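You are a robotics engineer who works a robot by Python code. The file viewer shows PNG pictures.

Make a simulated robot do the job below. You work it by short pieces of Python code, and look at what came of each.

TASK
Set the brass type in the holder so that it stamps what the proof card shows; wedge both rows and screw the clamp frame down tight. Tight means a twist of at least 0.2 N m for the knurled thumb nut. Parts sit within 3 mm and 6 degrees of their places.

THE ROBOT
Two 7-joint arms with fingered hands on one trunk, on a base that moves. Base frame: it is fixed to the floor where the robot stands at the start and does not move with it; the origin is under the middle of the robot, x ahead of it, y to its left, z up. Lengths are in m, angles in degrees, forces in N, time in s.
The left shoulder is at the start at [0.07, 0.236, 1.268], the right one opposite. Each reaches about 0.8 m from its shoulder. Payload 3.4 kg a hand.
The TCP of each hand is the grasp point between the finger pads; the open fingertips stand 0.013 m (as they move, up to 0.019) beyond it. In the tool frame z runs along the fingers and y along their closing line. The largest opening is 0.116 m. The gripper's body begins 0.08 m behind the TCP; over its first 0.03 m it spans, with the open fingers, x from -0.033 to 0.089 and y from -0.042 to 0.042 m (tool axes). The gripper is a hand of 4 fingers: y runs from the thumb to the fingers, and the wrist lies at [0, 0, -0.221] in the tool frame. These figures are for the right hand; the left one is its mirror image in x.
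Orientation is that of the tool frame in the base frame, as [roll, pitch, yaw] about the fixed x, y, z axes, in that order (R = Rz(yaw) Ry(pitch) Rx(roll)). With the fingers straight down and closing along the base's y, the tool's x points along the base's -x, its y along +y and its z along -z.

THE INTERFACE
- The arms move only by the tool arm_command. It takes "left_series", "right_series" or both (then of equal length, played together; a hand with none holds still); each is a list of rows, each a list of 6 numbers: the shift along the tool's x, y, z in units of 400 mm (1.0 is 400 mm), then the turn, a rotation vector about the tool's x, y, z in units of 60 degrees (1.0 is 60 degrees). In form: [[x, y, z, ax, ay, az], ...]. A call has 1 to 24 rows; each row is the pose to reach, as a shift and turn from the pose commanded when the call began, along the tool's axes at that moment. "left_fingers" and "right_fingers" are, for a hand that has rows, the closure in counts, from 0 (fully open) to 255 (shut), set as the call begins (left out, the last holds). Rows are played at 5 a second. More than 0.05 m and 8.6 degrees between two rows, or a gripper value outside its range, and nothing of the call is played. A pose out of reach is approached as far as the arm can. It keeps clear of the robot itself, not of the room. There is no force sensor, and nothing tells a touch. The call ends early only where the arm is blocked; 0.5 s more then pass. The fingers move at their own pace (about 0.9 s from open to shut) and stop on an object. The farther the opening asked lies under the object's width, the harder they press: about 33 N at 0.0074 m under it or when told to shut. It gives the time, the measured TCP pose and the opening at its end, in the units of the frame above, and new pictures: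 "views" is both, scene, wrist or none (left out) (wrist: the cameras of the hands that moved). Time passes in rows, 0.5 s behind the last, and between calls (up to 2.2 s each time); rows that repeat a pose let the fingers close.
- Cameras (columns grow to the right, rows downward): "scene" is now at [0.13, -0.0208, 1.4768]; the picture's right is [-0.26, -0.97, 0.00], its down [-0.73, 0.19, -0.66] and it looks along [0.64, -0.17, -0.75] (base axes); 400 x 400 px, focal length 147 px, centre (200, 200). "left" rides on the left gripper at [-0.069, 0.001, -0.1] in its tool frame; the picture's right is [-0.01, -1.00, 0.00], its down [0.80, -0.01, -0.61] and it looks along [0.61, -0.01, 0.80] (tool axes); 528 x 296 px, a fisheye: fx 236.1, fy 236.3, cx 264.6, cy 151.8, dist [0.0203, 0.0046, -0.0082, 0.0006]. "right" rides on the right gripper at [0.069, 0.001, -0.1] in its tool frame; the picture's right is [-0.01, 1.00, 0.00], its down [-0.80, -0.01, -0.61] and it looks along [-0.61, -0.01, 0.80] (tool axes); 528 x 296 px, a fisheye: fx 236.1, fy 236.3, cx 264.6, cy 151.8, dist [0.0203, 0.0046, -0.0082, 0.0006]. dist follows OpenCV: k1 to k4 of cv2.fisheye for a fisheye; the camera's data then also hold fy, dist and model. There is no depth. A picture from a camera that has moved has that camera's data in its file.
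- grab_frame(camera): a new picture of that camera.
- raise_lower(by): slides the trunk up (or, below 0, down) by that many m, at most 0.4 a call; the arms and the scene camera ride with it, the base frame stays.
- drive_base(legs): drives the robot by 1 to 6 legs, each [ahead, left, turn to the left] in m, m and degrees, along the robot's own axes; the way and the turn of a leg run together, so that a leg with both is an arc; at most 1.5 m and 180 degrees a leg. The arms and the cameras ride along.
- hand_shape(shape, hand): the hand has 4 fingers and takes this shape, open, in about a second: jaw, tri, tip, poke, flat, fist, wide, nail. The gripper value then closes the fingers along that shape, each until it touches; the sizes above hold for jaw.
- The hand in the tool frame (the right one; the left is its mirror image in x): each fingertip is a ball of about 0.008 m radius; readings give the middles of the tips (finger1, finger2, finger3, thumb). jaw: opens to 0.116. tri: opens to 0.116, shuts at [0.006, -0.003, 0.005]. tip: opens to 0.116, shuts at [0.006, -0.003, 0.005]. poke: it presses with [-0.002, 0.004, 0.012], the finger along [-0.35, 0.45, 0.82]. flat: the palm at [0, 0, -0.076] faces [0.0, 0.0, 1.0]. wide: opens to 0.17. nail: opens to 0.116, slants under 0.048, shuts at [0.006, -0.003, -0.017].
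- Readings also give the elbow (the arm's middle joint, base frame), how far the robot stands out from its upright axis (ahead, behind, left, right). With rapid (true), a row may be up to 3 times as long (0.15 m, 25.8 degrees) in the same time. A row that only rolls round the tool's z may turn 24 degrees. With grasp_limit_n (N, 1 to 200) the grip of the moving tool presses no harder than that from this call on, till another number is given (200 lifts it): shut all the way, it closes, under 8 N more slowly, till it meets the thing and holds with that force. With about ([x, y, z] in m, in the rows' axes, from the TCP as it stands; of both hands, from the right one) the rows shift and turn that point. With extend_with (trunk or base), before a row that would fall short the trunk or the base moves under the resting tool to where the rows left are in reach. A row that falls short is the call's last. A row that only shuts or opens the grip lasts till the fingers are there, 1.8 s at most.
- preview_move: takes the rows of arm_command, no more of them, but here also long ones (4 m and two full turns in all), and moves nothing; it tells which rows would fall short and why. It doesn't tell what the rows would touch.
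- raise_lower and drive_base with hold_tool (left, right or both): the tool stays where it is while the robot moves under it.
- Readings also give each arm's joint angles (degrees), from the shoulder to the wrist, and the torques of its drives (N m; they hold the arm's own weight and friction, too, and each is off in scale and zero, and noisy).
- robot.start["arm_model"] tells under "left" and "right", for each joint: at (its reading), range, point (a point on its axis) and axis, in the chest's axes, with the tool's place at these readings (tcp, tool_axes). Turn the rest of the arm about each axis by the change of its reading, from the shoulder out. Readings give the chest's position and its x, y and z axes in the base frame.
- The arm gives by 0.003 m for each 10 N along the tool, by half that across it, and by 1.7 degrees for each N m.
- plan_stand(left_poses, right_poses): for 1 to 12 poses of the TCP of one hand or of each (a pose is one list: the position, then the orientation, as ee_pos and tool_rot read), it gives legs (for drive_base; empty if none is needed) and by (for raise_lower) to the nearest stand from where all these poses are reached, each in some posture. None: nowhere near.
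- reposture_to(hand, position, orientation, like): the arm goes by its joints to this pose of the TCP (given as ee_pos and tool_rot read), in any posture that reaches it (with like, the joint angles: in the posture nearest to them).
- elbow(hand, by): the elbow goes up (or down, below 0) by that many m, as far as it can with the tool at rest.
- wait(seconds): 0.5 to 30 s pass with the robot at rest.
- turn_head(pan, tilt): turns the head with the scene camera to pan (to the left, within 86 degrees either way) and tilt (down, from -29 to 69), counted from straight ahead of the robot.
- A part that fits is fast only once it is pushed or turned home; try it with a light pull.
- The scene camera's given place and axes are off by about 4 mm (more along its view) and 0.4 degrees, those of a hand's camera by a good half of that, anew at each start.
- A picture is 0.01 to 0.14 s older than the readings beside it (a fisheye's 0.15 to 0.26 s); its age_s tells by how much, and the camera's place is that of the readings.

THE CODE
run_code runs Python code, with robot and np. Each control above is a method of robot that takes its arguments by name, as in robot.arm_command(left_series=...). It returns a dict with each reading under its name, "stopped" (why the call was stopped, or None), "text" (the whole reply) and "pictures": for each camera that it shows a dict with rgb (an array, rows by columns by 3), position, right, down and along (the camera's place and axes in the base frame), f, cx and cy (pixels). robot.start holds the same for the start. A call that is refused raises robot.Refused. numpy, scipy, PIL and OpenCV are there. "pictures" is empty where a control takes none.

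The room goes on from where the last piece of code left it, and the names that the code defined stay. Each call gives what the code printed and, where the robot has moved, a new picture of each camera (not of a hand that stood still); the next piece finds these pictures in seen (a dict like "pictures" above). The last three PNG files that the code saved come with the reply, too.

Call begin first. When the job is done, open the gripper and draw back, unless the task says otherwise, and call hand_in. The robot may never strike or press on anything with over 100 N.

Request:
begin()

```text
The code runs in /workdir/runs/start0.
clock: 0.0
left_ee_pos: [0.4018, 0.0877, 1.2063]
left_tool_rot: [179.9, -0.1, 180.0]
left_finger_gap: 0.1161
left_shape: jaw
left_fingertips: [[-0.0188, 0.0658, 0.0049], [0.0191, 0.0661, 0.0055], [0.0188, -0.0659, 0.0058], [-0.0194, -0.0653, 0.0041]]
left_joint angles: [102.7, 33.0, -75.2, 105.8, -73.2, 107.5, -13.2]
left_joint torques: [10.64, -0.58, 4.79, -1.92, -0.01, -0.02, -0.02]
left_elbow: [0.3066, 0.3601, 1.3259]
right_ee_pos: [0.3611, -0.1988, 1.2412]
right_tool_rot: [179.8, 0.1, 179.7]
right_finger_gap: 0.1157
right_shape: jaw
right_fingertips: [[0.019, 0.0662, 0.0052], [-0.019, 0.066, 0.0045], [-0.0188, -0.0656, 0.005], [0.019, -0.0665, 0.0043]]
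right_joint angles: [-9.3, 139.7, 36.1, 117.5, -38.1, 82.3, 134.8]
right_joint torques: [5.66, 2.62, 3.7, -4.62, -0.02, 0.03, -0.03]
right_elbow: [0.1294, -0.399, 1.4813]
trunk travel left (down, up): [-0.775, 0.165]
robot x, y, heading: [0.0008, 0.0013, -0.1]
stands out: [0.498, 0.263, 0.427, 0.476]
chest position: [0.002, -0.0017, 1.2686]
chest axes: [[1.0, 0.0, -0.0023], [0.0, 1.0, 0.0003], [0.0023, -0.0003, 1.0]]
head pan, tilt: [-14.9, 48.5]
at 0 s; pictures: scene, right, left
```

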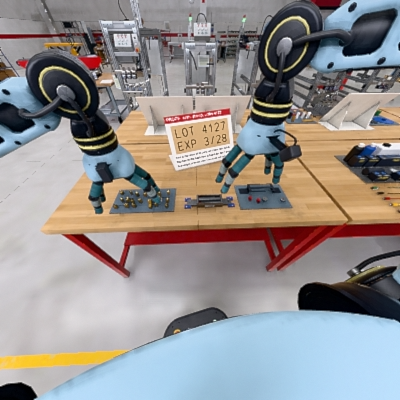

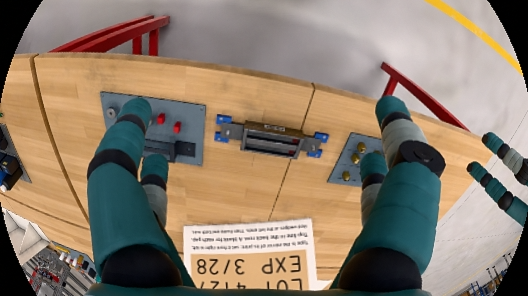

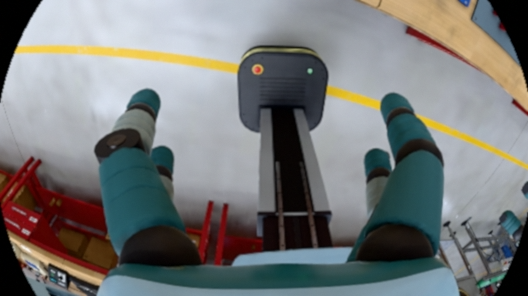

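```python
import json, numpy as np
from PIL import Image
s=robot.start
for k,v in s.items():
    if k!='pictures' and k!='text': print(k, v)
for k,p in s['pictures'].items():
    print(k,{a:(b if a!='rgb' else b.shape) for a,b in p.items()})
def show(img,name,box=None,scale=3):
    im=Image.fromarray(img)
    if box: im=im.crop(box)
    im=im.resize((int(im.width*scale),int(im.height*scale)),Image.LANCZOS)
    im.save(name)
show(s['pictures']['scene']['rgb'],'a.png',(90,90,310,240),5)
show(s['pictures']['right']['rgb'][::-1,::-1],'b.png',None,2.5)
print(dir(robot))
```

```text
stopped None
clock 0.0
left_ee_pos [0.4018, 0.0877, 1.2063]
left_tool_rot [179.9, -0.1, 180.0]
left_finger_gap 0.1161
left_shape jaw
left_fingertips [[-0.0188, 0.0658, 0.0049], [0.0191, 0.0661, 0.0055], [0.0188, -0.0659, 0.0058], [-0.0194, -0.0653, 0.0041]]
left_joint angles [102.7, 33.0, -75.2, 105.8, -73.2, 107.5, -13.2]
left_joint torques [10.64, -0.58, 4.79, -1.92, -0.01, -0.02, -0.02]
left_elbow [0.3066, 0.3601, 1.3259]
right_ee_pos [0.3611, -0.1988, 1.2412]
right_tool_rot [179.8, 0.1, 179.7]
right_finger_gap 0.1157
right_shape jaw
right_fingertips [[0.019, 0.0662, 0.0052], [-0.019, 0.066, 0.0045], [-0.0188, -0.0656, 0.005], [0.019, -0.0665, 0.0043]]
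right_joint angles [-9.3, 139.7, 36.1, 117.5, -38.1, 82.3, 134.8]
right_joint torques [5.66, 2.62, 3.7, -4.62, -0.02, 0.03, -0.03]
right_elbow [0.1294, -0.399, 1.4813]
trunk travel left (down, up) [-0.775, 0.165]
robot x, y, heading [0.0008, 0.0013, -0.1]
stands out [0.498, 0.263, 0.427, 0.476]
chest position [0.002, -0.0017, 1.2686]
chest axes [[1.0, 0.0, -0.0023], [0.0, 1.0, 0.0003], [0.0023, -0.0003, 1.0]]
head pan, tilt [-14.9, 48.5]
arm_model {'left': {'at': [102.74, 33.02, -75.23, 105.83, -73.16, 107.47, -13.16], 'range': [[-66.0, 170.0], [-23.0, 147.0], [-147.0, 147.0], [2.0, 144.0], [-164.0, 164.0], [-115.0, 115.0], [-172.0, 172.0]], 'point': [[0.0671, 0.1696, 0.0002], [0.0671, 0.2365, 0.0002], [0.1341, 0.2813, 0.0155], [0.3037, 0.3624, 0.0617], [0.3509, 0.2809, 0.099], [0.3956, 0.0892, 0.1612], [0.3958, 0.0892, 0.1062]], 'axis': [[0.0, -1.0, 0.0003], [-0.2228, 0.0003, 0.9749], [-0.8174, -0.5451, -0.1866], [0.3509, -0.214, -0.9116], [-0.2166, 0.9286, -0.3014], [0.9736, 0.2283, 0.0034], [-0.0036, 0.0004, 1.0]], 'slides': [False, False, False, False, False, False, False], 'tcp': [0.3964, 0.0892, -0.0602], 'tool_axes': [[-1.0, -0.0007, -0.0036], [-0.0007, 1.0, -0.0004], [0.0036, -0.0004, -1.0]]}, 'right': {'at': [-9.35, 139.75, 36.08, 117.5, -38.14, 82.29, 134.85], 'range': [[-66.0, 170.0], [-23.0, 147.0], [-147.0, 147.0], [2.0, 144.0], [-164.0, 164.0], [-115.0, 115.0], [-172.0, 172.0]], 'point': [[0.0671, -0.1687, 0.0003], [0.0671, -0.2356, 0.0003], [0.0771, -0.2886, 0.0622], [0.1251, -0.3994, 0.2135], [0.2081, -0.3422, 0.2233], [0.3537, -0.1984, 0.1965], [0.354, -0.1983, 0.1415]], 'axis': [[0.0, -1.0, 0.0003], [-0.9871, 0.0001, 0.1602], [0.1223, -0.6459, 0.7536], [-0.4976, 0.617, 0.6096], [0.7053, 0.697, -0.1297], [-0.7032, 0.711, -0.0035], [0.0056, 0.0007, -1.0]],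 'slides': [False, False, False, False, False, False, False], 'tcp': [0.3549, -0.1982, -0.0249], 'tool_axes': [[-1.0, 0.0028, -0.0056], [0.0028, 1.0, 0.0007], [0.0056, 0.0007, -1.0]]}}
scene {'position': array([ 0.13  , -0.0208,  1.4768]), 'right': array([-2.565e-01, -9.665e-01,  3.000e-04]), 'down': array([-0.7256,  0.1924, -0.6607]), 'along': array([ 0.6385, -0.1697, -0.7507]), 'f': 146.8, 'cx': 200.0, 'cy': 200.0, 'age_s': 0.022, 'rgb': (400, 400, 3)}
right {'position': array([ 0.2913, -0.1981,  1.3413]), 'right': array([0.0109, 0.9999, 0.0018]), 'down': array([ 0.795 , -0.0098,  0.6065]), 'along': array([ 0.6065, -0.0052, -0.7951]), 'f': 236.1, 'cx': 264.6, 'cy': 151.8, 'fy': 236.3, 'dist': array([ 0.0203,  0.0046, -0.0082,  0.0006]), 'model': 'fisheye', 'age_s': 0.208, 'rgb': (296, 528, 3)}
left {'position': array([0.4724, 0.0898, 1.3058]), 'right': array([ 1.06e-02, -1.00e+00, -9.00e-04]), 'down': array([-0.7944, -0.009 ,  0.6072]), 'along': array([-0.6072, -0.0057, -0.7945]), 'f': 236.1, 'cx': 264.6, 'cy': 151.8, 'fy': 236.3, 'dist': array([ 0.0203,  0.0046, -0.0082,  0.0006]), 'model': 'fisheye', 'age_s': 0.224, 'rgb': (296, 528, 3)}
['Refused', '__class__', '__delattr__', '__dict__', '__dir__', '__doc__', '__eq__', '__firstlineno__', '__format__', '__ge__', '__getattr__', '__getattribute__', '__getstate__', '__gt__', '__hash__', '__init__', '__init_subclass__', '__le__', '__lt__', '__module__', '__ne__', '__new__', '__reduce__', '__reduce_ex__', '__repr__', '__setattr__', '__sizeof__', '__static_attributes__', '__str__', '__subclasshook__', '__weakref__', '_answer', '_n', 'start']
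at 0 s; pictures: a.png, b.png
```

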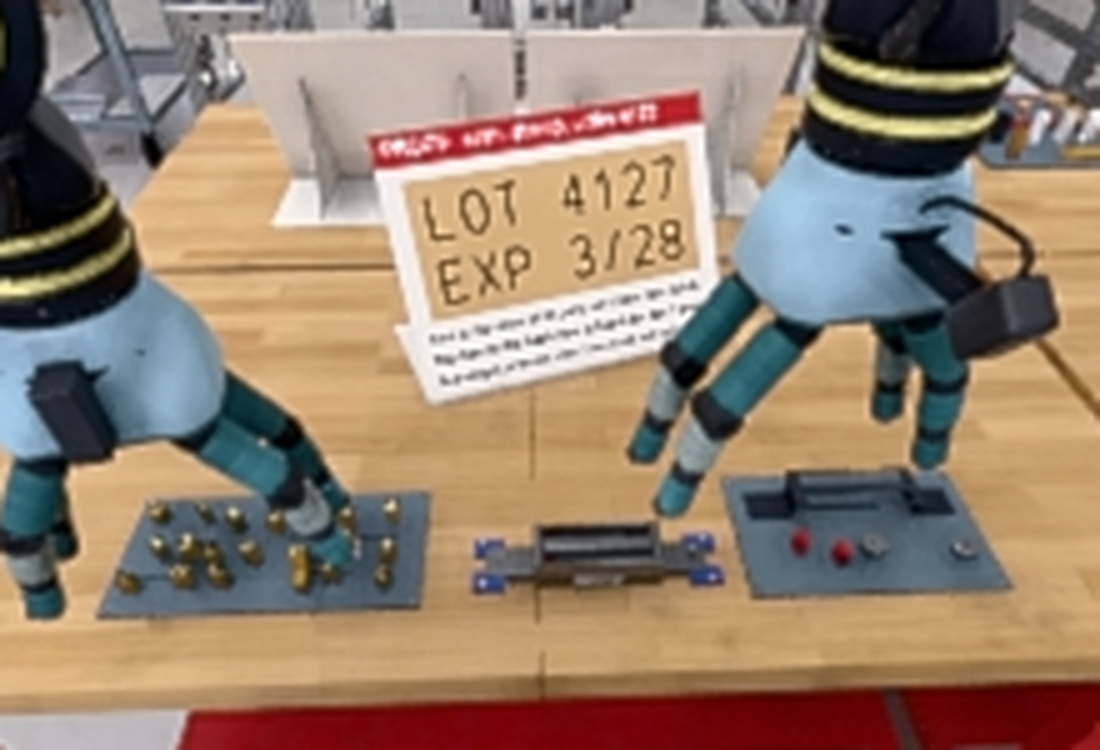

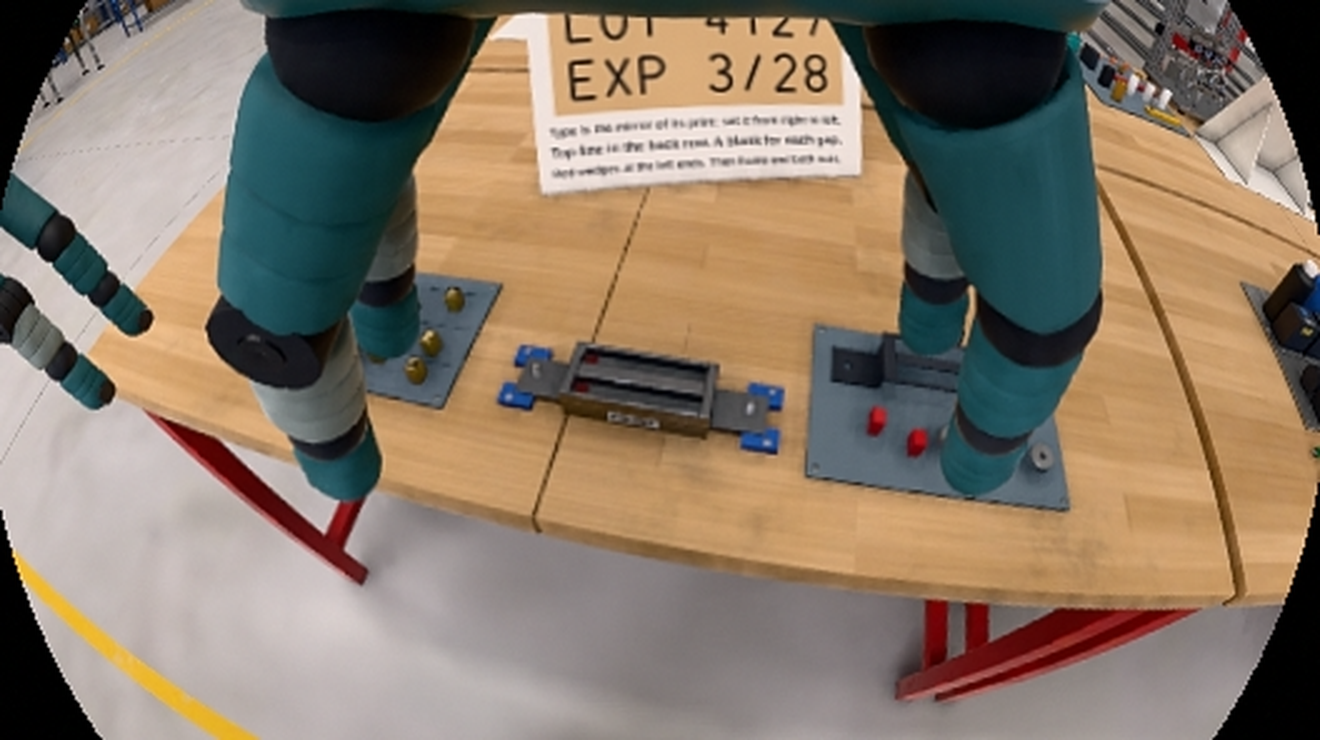

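```python
import cv2, time
from scipy.spatial.transform import Rotation as Rot
from PIL import ImageDraw
def camR(p): return np.stack([p['right'],p['down'],p['along']],1)
def ray(p,u,v):
    if 'dist' in p:
        x=(u-p['cx'])/p['f']; y=(v-p['cy'])/p['fy']; td=np.hypot(x,y); th=td; k=p['dist']
        for _ in range(20):
            f=th*(1+k[0]*th**2+k[1]*th**4+k[2]*th**6+k[3]*th**8)-td
            df=1+3*k[0]*th**2+5*k[1]*th**4+7*k[2]*th**6+9*k[3]*th**8
            th-=f/df
        d=np.array([np.sin(th)*x/max(td,1e-9),np.sin(th)*y/max(td,1e-9),np.cos(th)])
    else:
        d=np.array([(u-p['cx'])/p['f'],(v-p['cy'])/p['f'],1.]); d/=np.linalg.norm(d)
    return camR(p)@d
def proj(p,P):
    P=np.asarray(P,float); q=(P-p['position'])@camR(p)
    if 'dist' in p:
        r=np.hypot(q[...,0],q[...,1]); th=np.arctan2(r,q[...,2]); k=p['dist']
        td=th*(1+k[0]*th**2+k[1]*th**4+k[2]*th**6+k[3]*th**8); r=np.maximum(r,1e-12)
        return np.stack([p['cx']+p['f']*td*q[...,0]/r,p['cy']+p['fy']*td*q[...,1]/r],-1)
    return np.stack([p['cx']+p['f']*q[...,0]/q[...,2],p['cy']+p['f']*q[...,1]/q[...,2]],-1)
def onz(p,u,v,z):
    d=ray(p,u,v); return p['position']+d*(z-p['position'][2])/d[2]
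def tri(obs):
    A=np.zeros((3,3));b=np.zeros(3)
    for p,u,v in obs:
        d=ray(p,u,v);M=np.eye(3)-np.outer(d,d);A+=M;b+=M@p['position']
    P=np.linalg.solve(A,b)
    return P,[np.round(proj(p,P)-[u,v],1) for p,u,v in obs]
np.set_printoptions(precision=4,suppress=True,linewidth=160)
S=s['pictures']['scene'];Rr=s['pictures']['right']
def sc(x,y): return (S,90+x/5-.5,90+y/5-.5)
def rr(x,y): return (Rr,527-(x/2.5-.5),295-(y/2.5-.5))
for n,a,b in [('tray R near-left',(750,596),(807,476)),('tray R near right',(1010,588),(1069,508)),('tray R far left',(722,479),(814,324)),('tray L near right',(421,607),(444,408)),('tray L far right',(431,492),(502,283)),('blue NL',(487,583),(516,396)),('blue NR',(706,575),(760,440)),('card BL',(427,404),(542,193))]:
    print(n,tri([sc(*a),rr(*b)]))
```

```text
tray R near-left (array([ 0.4974, -0.3178,  0.9197]), [array([0.7, 0.6]), array([1.2, 1.6])])
tray R near right (array([ 0.4394, -0.5533,  0.9307]), [array([0., 0.]), array([0.1, 0.1])])
tray R far left (array([ 0.6448, -0.3476,  0.9333]), [array([0.1, 0.4]), array([0.1, 0.9])])
tray L near right (array([ 0.567 , -0.0093,  0.917 ]), [array([0.3, 0.7]), array([0.4, 1.5])])
tray L far right (array([ 0.7176, -0.0414,  0.92  ]), [array([0.2, 0.6]), array([0.1, 1.2])])
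blue NL (array([ 0.5782, -0.0755,  0.9192]), [array([0.3, 0.6]), array([0.4, 1.4])])
blue NR (array([ 0.5262, -0.2816,  0.9292]), [array([0.4, 0.5]), array([0.7, 1.4])])
card BL (array([ 0.8893, -0.0604,  0.9069]), [array([0.1, 0.6]), array([-0. ,  1.2])])
at 0 s; pictures: none, as the robot has not moved
```

```python
for a in [(537,530),(1230,605),(100,370),(800,572)]:
    p,u,v=rr(*a); print(onz(p,u,v,0.92))
def Rm(rpy): return Rot.from_euler('xyz',rpy,degrees=True).as_matrix()
def rpy(R): return Rot.from_matrix(R).as_euler('xyz',degrees=True)
last=dict(s)
def upd(r):
    global last
    for k,v in r.items():
        last[k]=v
    return r
def meas(h): return np.array(last[h+'_ee_pos']),Rm(last[h+'_tool_rot'])
r=upd(robot.drive_base(legs=[[0,0,-13],[0.10,0,0]]))
print(r['text'])
```

```text
[ 0.4507 -0.1076  0.92  ]
[ 0.312  -0.7428  0.92  ]
[0.6043 0.4971 0.92  ]
[ 0.414  -0.3041  0.92  ]
clock: 3.0
left_ee_pos: [0.5074, -0.0294, 1.2058]
left_tool_rot: [-180.0, 0.0, 166.6]
left_finger_gap: 0.1161
left_shape: jaw
left_fingertips: [[-0.0188, 0.0658, 0.0049], [0.0191, 0.0661, 0.0055], [0.0188, -0.0659, 0.0058], [-0.0194, -0.0653, 0.0041]]
left_joint angles: [102.7, 33.0, -75.3, 105.7, -73.2, 107.5, -13.2]
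left_joint torques: [10.1, -1.22, 4.67, -2.29, -0.06, 0.0, -0.08]
left_elbow: [0.4763, 0.26, 1.3301]
right_ee_pos: [0.4007, -0.3002, 1.2412]
right_tool_rot: [179.9, 0.0, 166.4]
right_finger_gap: 0.1157
right_shape: jaw
right_fingertips: [[0.019, 0.0662, 0.0052], [-0.019, 0.066, 0.0045], [-0.0188, -0.0656, 0.005], [0.019, -0.0665, 0.0043]]
right_joint angles: [-9.5, 139.8, 36.1, 117.4, -38.1, 82.3, 134.8]
right_joint torques: [5.23, 3.06, 3.64, -4.91, -0.05, -0.01, -0.07]
right_elbow: [0.1302, -0.4402, 1.4803]
trunk travel left (down, up): [-0.775, 0.165]
robot x, y, heading: [0.0968, -0.0239, -13.4]
stands out: [0.497, 0.263, 0.427, 0.476]
chest position: [0.0972, -0.0236, 1.2684]
chest axes: [[0.9727, -0.2319, -0.0018], [0.2319, 0.9727, 0.0004], [0.0016, -0.0008, 1.0]]
head pan, tilt: [-14.9, 48.5]
at 3 s; pictures: scene, right, left
```

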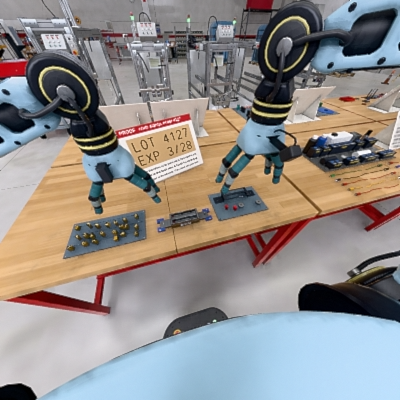

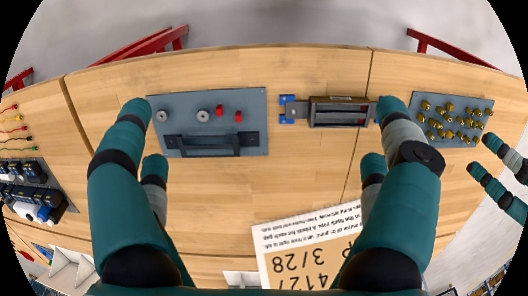

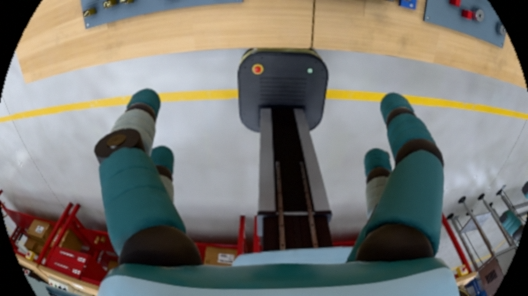

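```python
YAW=-13.0
RW=Rot.from_euler('z',YAW,degrees=True).as_matrix()   # W -> base
def camW(p):
    q=dict(p)
    for k in ('position','right','down','along'): q[k]=RW.T@np.asarray(p[k])
    return q
def meas(h): return RW.T@np.array(last[h+'_ee_pos']),RW.T@Rm(last[h+'_tool_rot'])
cmd={h:meas(h) for h in ('left','right')}
R0=Rm([180,0,180])
def ori(yaw=0,pitch=0,roll=0):
    # fingers down; pitch>0 : fingers lean back toward robot (about +Y), then yaw about z
    return Rot.from_euler('z',yaw,degrees=True).as_matrix()@Rot.from_euler('y',pitch,degrees=True).as_matrix()@Rot.from_euler('x',roll,degrees=True).as_matrix()@R0
def rows_for(h,poses):
    p0,Rr0=cmd[h]; out=[]
    for p,R in poses:
        out.append(list(Rr0.T@(p-p0)/0.4)+list(Rot.from_matrix(Rr0.T@R).as_rotvec(degrees=True)/60))
    return [[float(x) for x in r] for r in out]
def interp(p0,Ra,p1,Rb,step=0.03,astep=7,nmin=1):
    rv=Rot.from_matrix(Ra.T@Rb).as_rotvec()
    n=int(max(nmin,np.ceil(np.linalg.norm(p1-p0)/step-1e-6),np.ceil(np.degrees(np.linalg.norm(rv))/astep-1e-6)))
    return [(p0+(p1-p0)*i/n,Ra@Rot.from_rotvec(rv*i/n).as_matrix()) for i in range(1,n+1)]
def play(h,poses,fingers=None,views=None,**kw):
    r=None
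    for i in range(0,len(poses),24):
        ch=poses[i:i+24]
        a={h+'_series':rows_for(h,ch)}
        if fingers is not None: a[h+'_fingers']=int(fingers)
        if views and i+24>=len(poses): a['views']=views
        r=upd(robot.arm_command(**a,**kw))
        cmd[h]=(ch[-1][0].copy(),ch[-1][1].copy())
        if r['stopped']:
            print('STOPPED',r['stopped']); cmd[h]=meas(h); break
    return r
def move(h,p=None,R=None,step=0.03,astep=7,hold=0,**kw):
    p0,Ra=cmd[h]
    p=p0 if p is None else np.array(p,float); R=Ra if R is None else R
    ps=interp(p0,Ra,p,R,step,astep); ps+= [ps[-1]]*hold
    return play(h,ps,**kw)
def err(h):
    p,R=meas(h);pc,Rc=cmd[h]
    return np.round((p-pc)*1000,1),np.round(Rot.from_matrix(R@Rc.T).as_rotvec(degrees=True),2)
def st(h):
    print(h,'pos',meas(h)[0],'err',*err(h),'gap',last[h+'_finger_gap'],'q',last[h+'_joint angles'],'t',last['clock'])
def preview(h,p,R):
    ps=interp(*cmd[h],np.array(p,float),R,0.05,12)[-24:]
    return robot.preview_move(**{h+'_series':rows_for(h,ps)})['text']
def grab(c):
    r=robot.grab_frame(camera=c); return camW(r['pictures'][c])
for h in cmd: print(h,cmd[h][0],rpy(cmd[h][1]))
p=camW(seen['right'])
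for n,uv in [('blueNR',(287,100)),('blueFR',(287,119)),('trayR nl',(266,88)),('trayR nr',(146,96)),('trayL nr',(413,91)),('trayL nl',(494,100)),('trayL fl',(475,147))]:
    print(n,onz(p,*uv,0.92))
print(preview('right',[0.55,-0.06,1.08],ori(0,25)))
```

```text
left [0.501  0.0855 1.2058] [-180.     0.   179.6]
right [ 0.458  -0.2024  1.2412] [179.9   0.  179.4]
blueNR [ 0.5845 -0.1587  0.92  ]
blueFR [ 0.6274 -0.1574  0.92  ]
trayR nl [ 0.5586 -0.1994  0.92  ]
trayR nr [ 0.5601 -0.448   0.92  ]
trayL nr [0.5536 0.1175 0.92  ]
trayL nl [0.5484 0.4194 0.92  ]
trayL fl [0.7068 0.4264 0.92  ]
right hand would fall short: row 4, 5 (row 4: joint 1, 2 at its end (1 is at the shoulder); short by 0.047 m and 5.0 degrees; another posture of the arm reaches the last pose; with extend_with the robot looks for a place from which the rows are in reach)
right fingertips at the last pose, as now bent (base frame): [[0.517, -0.112, 1.084], [0.551, -0.12, 1.068], [0.521, -0.249, 1.068], [0.488, -0.241, 1.084]]
at 3 s; pictures: scene
```

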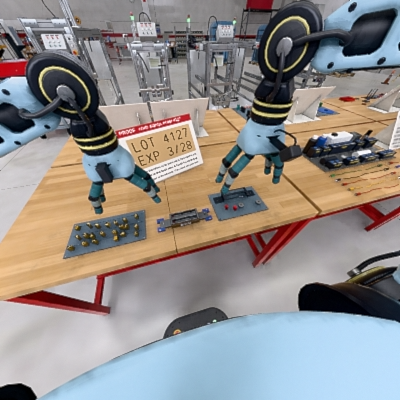

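```python
from scipy.optimize import least_squares
AM=robot.start['arm_model']
def fk(h,q,full=False):
    m=AM[h];R=np.eye(3);t=np.zeros(3);pts=[]
    for i in range(7):
        a=np.array(m['axis'][i]);a/=np.linalg.norm(a);c=np.array(m['point'][i])
        pts.append(R@c+t)
        Ri=Rot.from_rotvec(a*np.radians(q[i]-m['at'][i])).as_matrix()
        t=R@(c-Ri@c)+t;R=R@Ri
    p=R@np.array(m['tcp'])+t;Rt=R@np.array(m['tool_axes']).T
    C=RW.T@np.array(last['chest axes']).T;c0=RW.T@np.array(last['chest position'])
    if full: return C@p+c0,C@Rt,[C@x+c0 for x in pts]
    return C@p+c0,C@Rt
for h in cmd:
    p,R=fk(h,last[h+'_joint angles']);print(p,meas(h)[0],rpy(R))
def ik(h,p,R,q0=None,n=8,dp=np.zeros(3)):
    rg=np.array(AM[h]['range']);mid=rg.mean(1);hw=(rg[:,1]-rg[:,0])/2;res=[]
    rng=np.random.default_rng(0)
    for k in range(n):
        x0=np.clip(q0,rg[:,0]+1,rg[:,1]-1) if (q0 is not None and k==0) else mid+hw*rng.uniform(-.7,.7,7)
        def f(q):
            a,B=fk(h,q)
            return np.r_[(a+dp-p)*1000,Rot.from_matrix(B@R.T).as_rotvec(degrees=True)*3,((q-mid)/hw)**3*1.0]
        o=least_squares(f,x0,bounds=(rg[:,0],rg[:,1]),max_nfev=60)
        res.append((round(float(np.linalg.norm(o.fun[:6])),2),round(float(np.min(hw-abs(o.x-mid))),1),np.round(o.x,0)))
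    res.sort(key=lambda r:(r[0]>1,-r[1]))
    return res
t=time.time()
for tgt,R in [([0.605,-0.05,0.96],ori()),([0.605,-0.05,0.96],ori(90)),([0.605,-0.05,0.96],ori(-90)),([0.62,0.2,0.94],ori()),([0.6,-0.33,0.94],ori())]:
    for h in ('right','left'):
        rs=ik(h,np.array(tgt),R,n=4)
        print(h,tgt,round(rpy(R)[2]),rs[0],fk(h,rs[0][2],True)[2][3])
print(time.time()-t)
```

```text
[0.4974 0.0855 1.2071] [0.501  0.0855 1.2058] [179.9454   0.0293 179.7147]
[ 0.4537 -0.2017  1.2425] [ 0.458  -0.2024  1.2412] [179.9131   0.1089 179.4367]
right [0.605, -0.05, 0.96] 180 (0.0, 21.6, array([ 85.,  17., -99.,  78., -92.,  79., 150.])) [ 0.4335 -0.2921  1.2406]
left [0.605, -0.05, 0.96] 180 (0.01, 21.0, array([ 76.,  -1., -85.,  60.,  75., -87., 151.])) [0.434  0.1998 1.2051]
right [0.605, -0.05, 0.96] -90 (0.0, 36.8, array([  86.,   17., -100.,   78.,  -91.,   78.,   60.])) [ 0.4339 -0.2922  1.2448]
left [0.605, -0.05, 0.96] -90 (0.0, 22.1, array([ 84.,  -1., -98.,  60., -91.,  80.,  62.])) [0.4396 0.1999 1.2362]
right [0.605, -0.05, 0.96] 90 (0.0, 33.4, array([ 82.,  18., -95.,  78.,  84., -82.,  60.])) [ 0.431  -0.2965  1.2287]
left [0.605, -0.05, 0.96] 90 (0.0, 22.5, array([ 80.,  -1., -93.,  60.,  83., -83.,  62.])) [0.4371 0.1997 1.2198]
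right [0.62, 0.2, 0.94] 180 (46.96, 0.0, array([ 75., -23., -90.,  36.,  76., -70., -30.])) [ 0.3989 -0.1057  1.2063]
left [0.62, 0.2, 0.94] 180 (0.01, 27.8, array([  97.,   37., -119.,   85.,   98.,  -66.,  135.])) [0.4032 0.3779 1.2833]
right [0.6, -0.33, 0.94] 180 (0.0, 36.9, array([ 76.,  58., -90.,  87., -97.,  78., 120.])) [ 0.3281 -0.4552  1.2276]
left [0.6, -0.33, 0.94] 180 (166.95, 0.0, array([ 25., -23., -61.,  68., 164.,  63., -21.])) [0.2829 0.1042 1.0551]
8.257878541946411
at 3 s; pictures: none, as the robot has not moved
```

```python
def repost(h,p,R,like=None):
    a=dict(hand=h,position=[float(x) for x in RW@np.array(p)],orientation=[float(x) for x in rpy(RW@R)])
    if like is not None: a['like']=[float(x) for x in like]
    r=upd(robot.reposture_to(**a)); cmd[h]=(np.array(p,float),R) if not r['stopped'] else meas(h); st(h); print(r['stopped']); return r
print(preview('left',[0.45,0.36,1.2],ori(0)))
move('left',[0.45,0.36,1.2],ori(0));st('left')
tg=np.array([0.60,-0.05,1.12]);R=ori(180,37)
rs=ik('right',tg,R,q0=[85,17,-99,78,-92,79,-30],n=4)
for x in rs: print(x)
```

```text
every row is in reach
left fingertips at the last pose, as now bent (base frame): [[0.552, 0.31, 1.196], [0.515, 0.318, 1.196], [0.485, 0.19, 1.196], [0.522, 0.181, 1.196]]
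left pos [0.4484 0.3592 1.1996] err [-1.6 -0.8 -0.4] [ 0.1 -0.2  0.1] gap 0.1161 q [103.9, 86.2, -74.2, 120.1, -73.4, 114.7, -51.8] t 6.4
(0.0, 27.6, array([ 110.,   29., -104.,  116., -114.,   77.,    2.]))
(0.15, 19.1, array([  82.,   29.,  -78.,  116., -129.,   96.,  -10.]))
(0.01, 1.5, array([ 27., -18., -27., 116., 157., 114., -74.]))
(148.22, 0.0, array([ 100.,  -23.,  147.,    2., -147., -101.,  113.]))
at 6 s; pictures: scene, left
```

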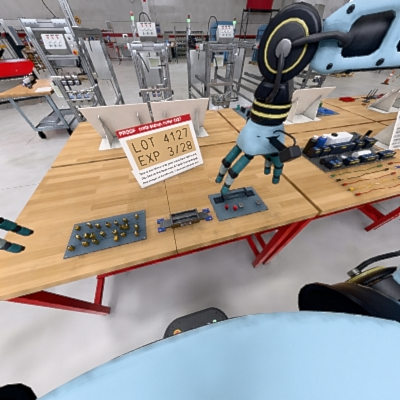

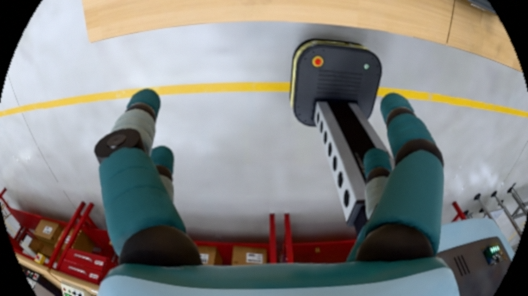

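```python
r=repost('right',[0.60,-0.12,1.17],ori(180,37),like=[110,35,-104,116,-114,77,2])
print(r['text'])
```

```text
right pos [ 0.6011 -0.1197  1.1691] err [ 1.1  0.3 -0.9] [0.24 0.1  0.18] gap 0.1157 q [113.9, 44.4, -99.1, 122.5, -107.8, 79.3, -9.9] t 10.5
None
clock: 10.5
left_ee_pos: [0.5181, 0.2494, 1.1998]
left_tool_rot: [-180.0, 0.2, 167.1]
left_finger_gap: 0.1161
left_shape: jaw
left_fingertips: [[-0.0188, 0.0658, 0.0049], [0.0191, 0.0661, 0.0055], [0.0188, -0.0659, 0.0058], [-0.0194, -0.0653, 0.0041]]
left_joint angles: [99.0, 86.0, -68.8, 120.0, -73.5, 115.3, -51.7]
left_joint torques: [5.4, -1.41, 4.31, -1.77, 0.0, -0.02, -0.05]
left_elbow: [0.3234, 0.4476, 1.2866]
right_ee_pos: [0.5588, -0.2519, 1.1691]
right_tool_rot: [-179.7, -36.9, -13.0]
right_finger_gap: 0.1157
right_shape: jaw
right_fingertips: [[0.019, 0.0662, 0.0052], [-0.019, 0.066, 0.0045], [-0.0188, -0.0656, 0.005], [0.019, -0.0665, 0.0043]]
right_joint angles: [113.9, 44.4, -99.1, 122.5, -107.8, 79.3, -9.9]
right_joint torques: [9.95, -0.4, 5.84, -1.92, -0.52, -0.03, 0.02]
right_elbow: [0.261, -0.4813, 1.3501]
trunk travel left (down, up): [-0.775, 0.165]
robot x, y, heading: [0.0969, -0.0239, -13.4]
stands out: [0.533, 0.263, 0.573, 0.471]
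chest position: [0.1, -0.0223, 1.2688]
chest axes: [[0.9727, -0.2319, -0.0021], [0.2319, 0.9727, -0.0007], [0.0022, 0.0002, 1.0]]
head pan, tilt: [-14.9, 48.5]
at 11 s; pictures: scene, right
```

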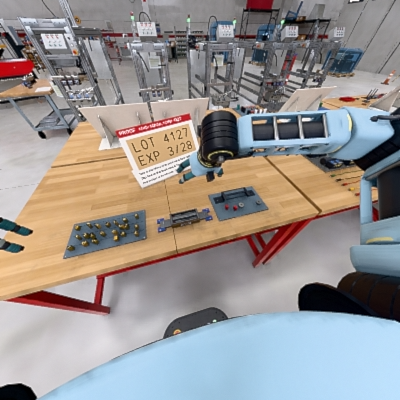

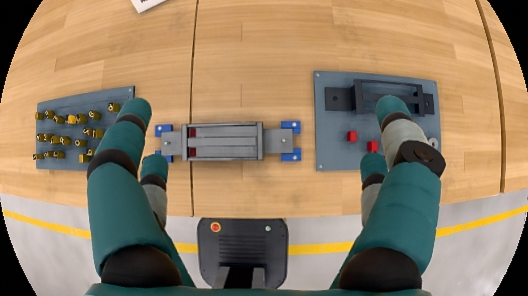

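```python
P={}
def look(name,h='right',show_box=None,scale=2.5):
    P[name]=grab(h); return P[name]
def sv(name,fn,box=None,scale=2.5): show(P[name]['rgb'],fn,box,scale)
look('top0')
move('right',[0.605,-0.05,1.04]);st('right');look('h1');sv('h1','a.png')
move('right',[0.605,-0.05,0.995],step=0.02);st('right');look('h2');sv('h2','b.png')
```

```text
right pos [ 0.6042 -0.0472  1.0396] err [-0.8  2.8 -0.4] [0.16 0.1  0.22] gap 0.1157 q [99.1, 27.0, -108.5, 115.1, -127.1, 74.6, 7.2] t 12.3
right pos [ 0.6028 -0.0498  0.9928] err [-2.2  0.2 -2.2] [0.08 0.1  0.16] gap 0.1157 q [94.0, 25.6, -112.1, 112.9, -133.8, 72.2, 10.2] t 13.5
at 14 s; pictures: scene, right, a.png, b.png
```

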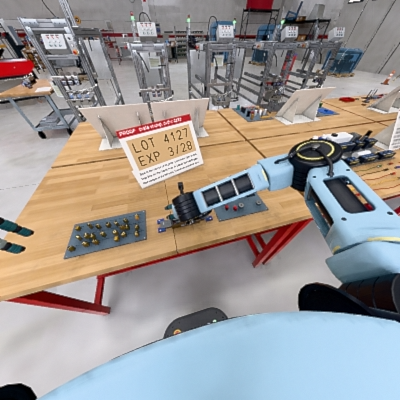

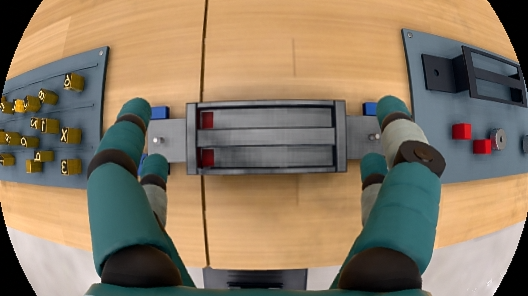

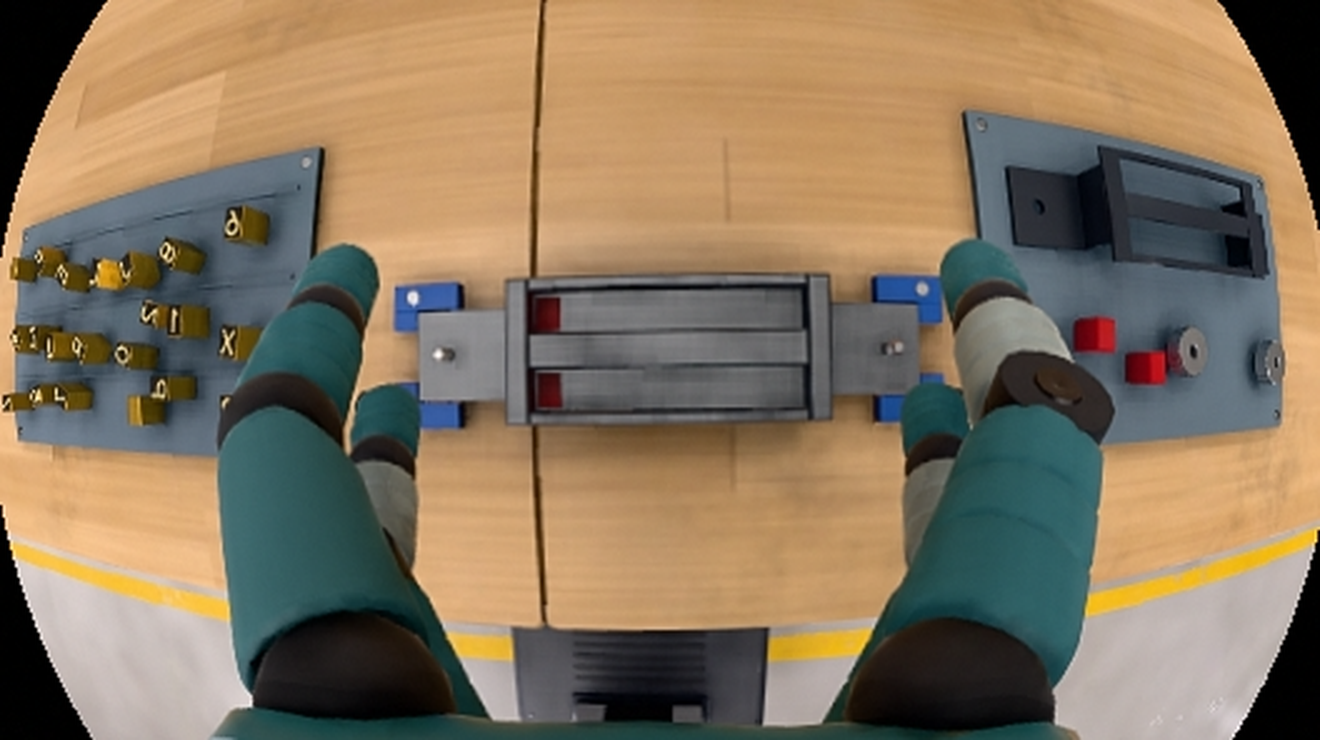

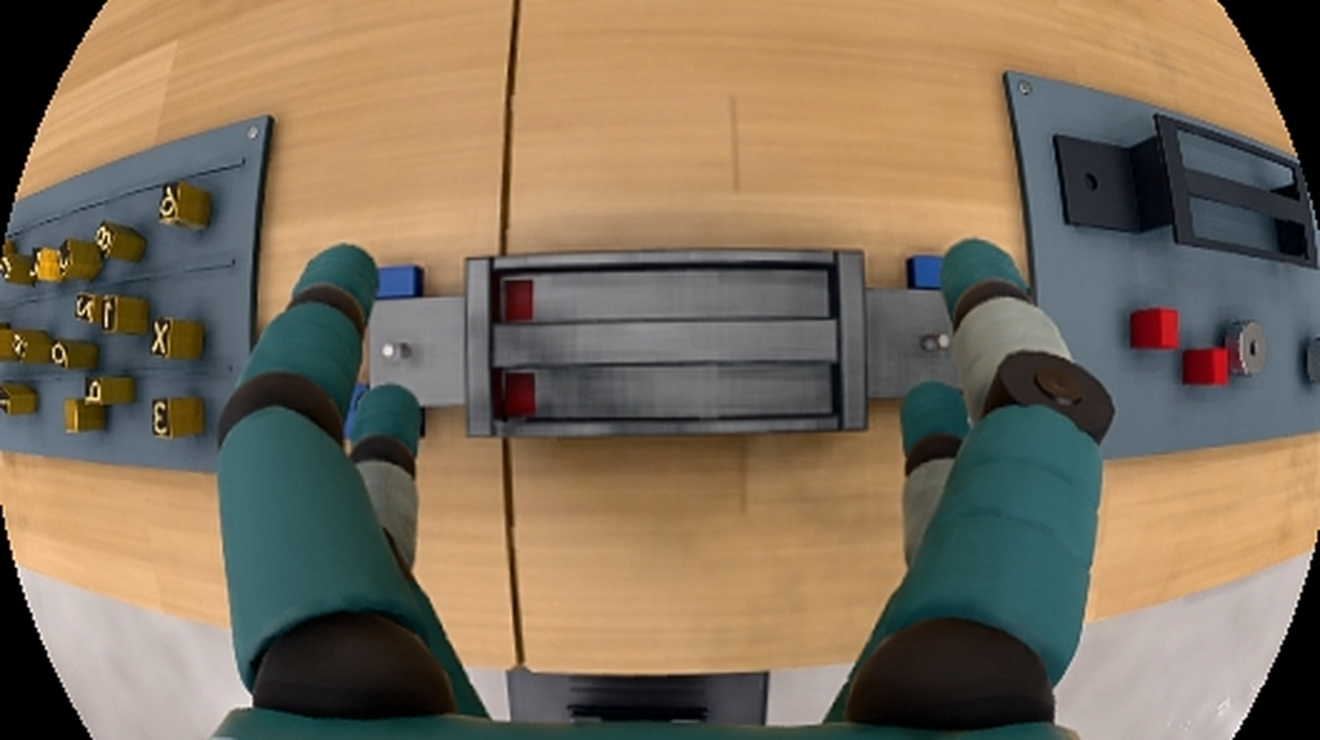

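```python
move('right',[0.605,-0.05,1.03]);
move('right',[0.605,-0.05,1.01],ori(180,0),hold=2);st('right');look('h3');sv('h3','a.png')
move('right',[0.605,-0.32,1.05],ori(180,20));
move('right',[0.625,-0.32,1.01],ori(180,37),hold=2);st('right');look('p1');sv('p1','b.png')
move('right',[0.62,-0.32,1.01],ori(180,0),hold=2);st('right');look('p2');sv('p2','c.png')
```

```text
right pos [ 0.6057 -0.0516  1.0114] err [ 0.7 -1.6  1.4] [-0.1  0.   0. ] gap 0.1157 q [91.9, 19.2, -99.3, 81.7, -87.1, 81.6, -28.4] t 16.3
right pos [ 0.627  -0.3201  1.0117] err [ 2.  -0.1  1.7] [ 0.16 -0.   -0.08] gap 0.1157 q [91.5, 77.1, -106.6, 119.1, -128.3, 51.8, -33.4] t 20.6
right pos [ 0.6204 -0.3196  1.01  ] err [0.4 0.4 0. ] [ 0.1  0.2 -0. ] gap 0.1157 q [95.3, 55.1, -104.3, 86.2, -86.1, 80.2, -60.0] t 22.4
at 22 s; pictures: scene, right, a.png, b.png, c.png
```

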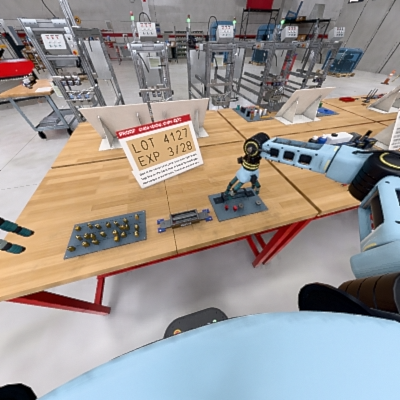

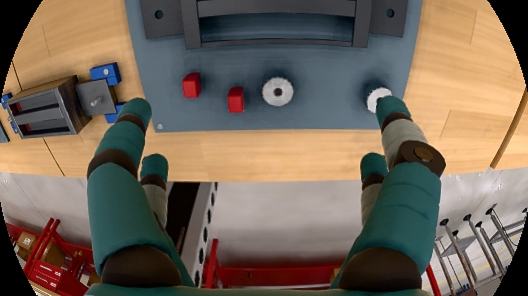

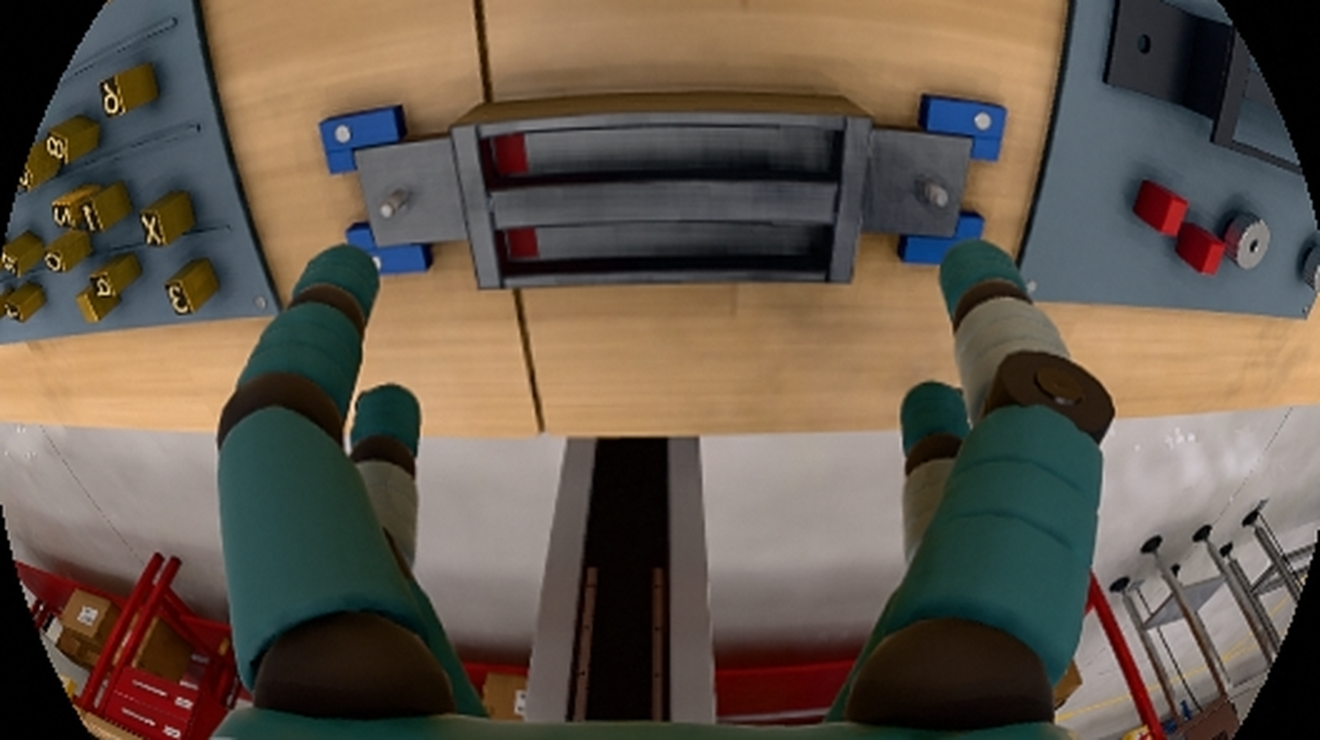

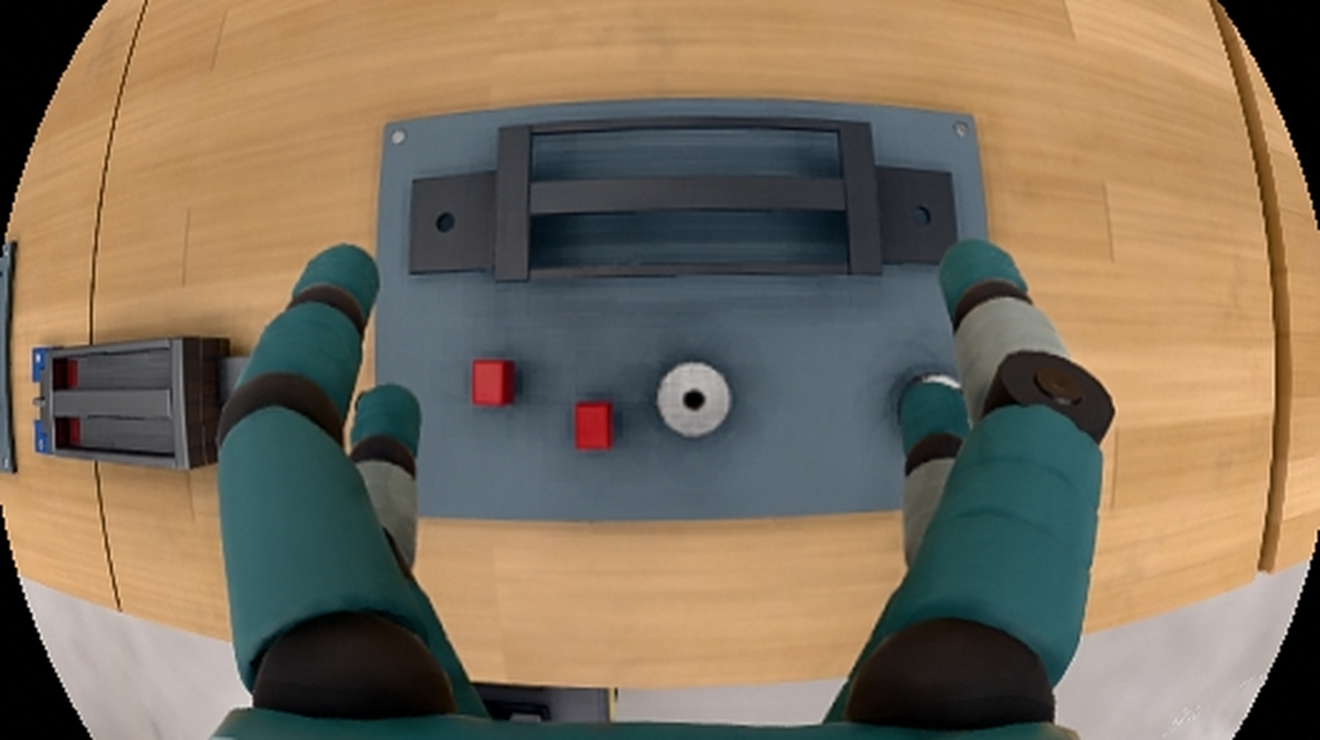

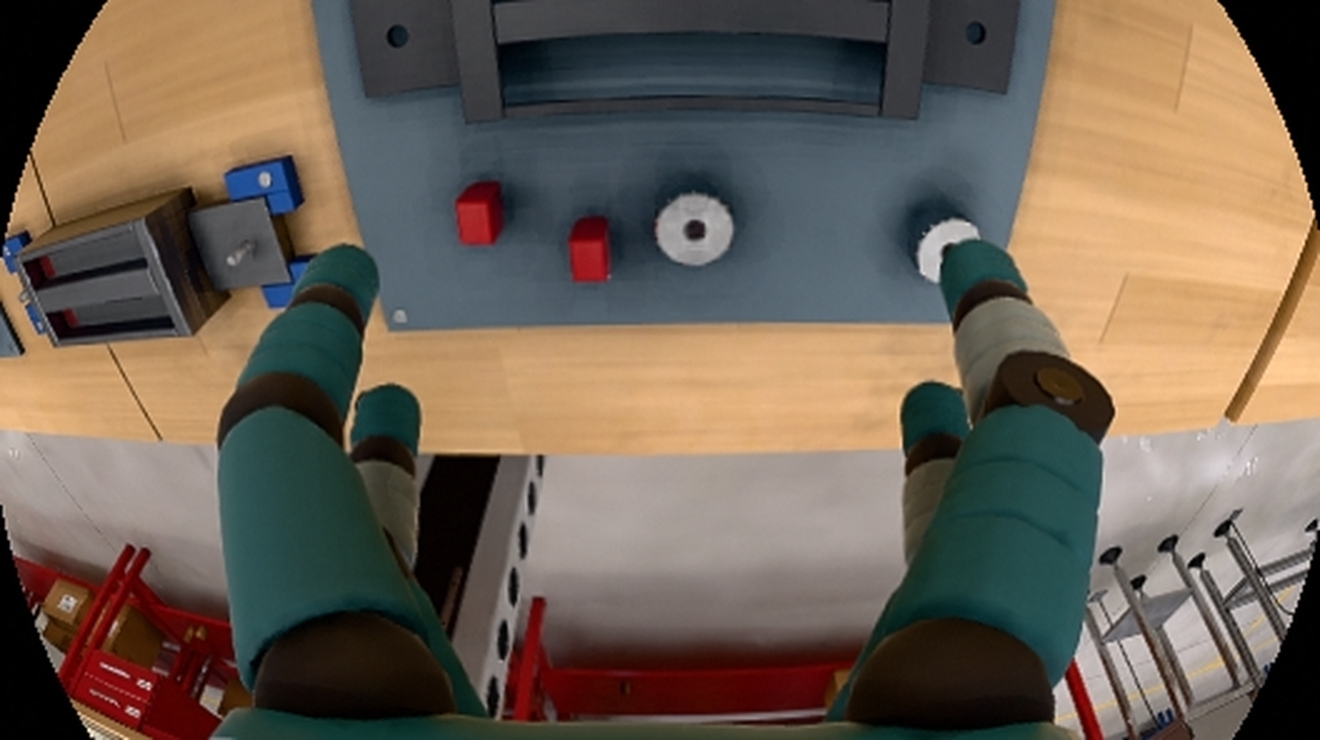

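```python
move('right',[0.58,-0.2,1.10],ori(180,20));st('right')
move('left',[0.33,0.36,1.15],ori(0));st('left')
def drive(legs,**kw):
    r=upd(robot.drive_base(legs=legs,**kw)); print(r['stopped'],r['robot x, y, heading'])
    for h in cmd: cmd[h]=meas(h)
    return r
r=drive([[0.03,0.36,0]]);st('right')
print(preview('right',[0.63,0.2,1.0],ori(180,37)))
print(preview('right',[0.63,0.35,1.0],ori(180,37)))
```

```text
right pos [ 0.5788 -0.2012  1.1007] err [-1.2 -1.2  0.7] [-0.19  0.1   0.23] gap 0.1157 q [107.0, 57.6, -101.1, 120.1, -98.3, 79.0, -27.1] t 24.2
left pos [0.3386 0.3603 1.1562] err [8.6 0.3 6.2] [-0.1  0.1  0. ] gap 0.1161 q [100.4, 113.0, -70.6, 144.1, -68.0, 109.8, -55.3] t 25.8
None [0.2064, 0.3223, -12.5]
right pos [0.6126 0.1639 1.0996] err [0. 0. 0.] [0. 0. 0.] gap 0.1157 q [106.8, 57.4, -101.2, 120.0, -98.4, 78.8, -27.1] t 28.8
every row is in reach
right fingertips at the last pose, as now bent (base frame): [[0.662, -0.017, 1.008], [0.632, -0.01, 0.985], [0.662, 0.119, 0.985], [0.691, 0.112, 1.008]]
every row is in reach
right fingertips at the last pose, as now bent (base frame): [[0.695, 0.129, 1.008], [0.666, 0.136, 0.985], [0.695, 0.265, 0.985], [0.725, 0.258, 1.008]]
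at 29 s; pictures: scene, right, left
```

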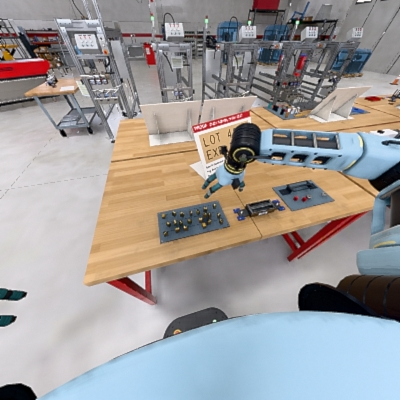

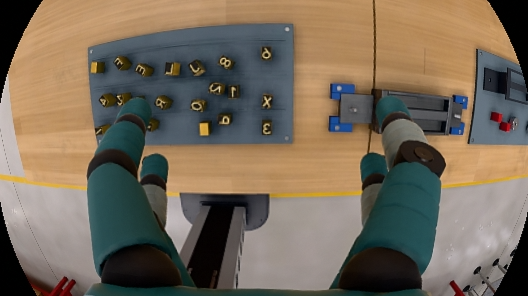

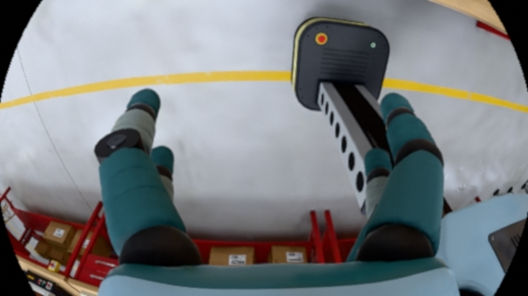

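```python
look('t0')
for i,y in enumerate([0.18,0.27,0.36]):
    move('right',[0.625,y,0.995],ori(180,37),hold=2);st('right');look('t%d'%(i+1));sv('t%d'%(i+1),'abc'[i]+'.png',(114,20,414,260),4.4)
```

```text
right pos [0.6278 0.1774 0.9942] err [ 2.8 -2.6 -0.8] [-0.  -0.1  0. ] gap 0.1157 q [93.0, 56.2, -112.7, 126.6, -140.2, 65.4, -3.8] t 31.0
right pos [0.6269 0.2691 0.9952] err [ 1.9 -0.9  0.2] [-0.08 -0.1  -0.06] gap 0.1157 q [89.2, 37.2, -107.9, 120.4, -138.8, 74.5, 5.2] t 32.5
right pos [0.6254 0.3581 0.9961] err [ 0.4 -1.9  1.1] [-0.08 -0.1   0.04] gap 0.1157 q [87.8, 18.9, -104.6, 109.1, -135.0, 79.8, 9.4] t 34.0
at 34 s; pictures: scene, right, a.png, b.png, c.png
```

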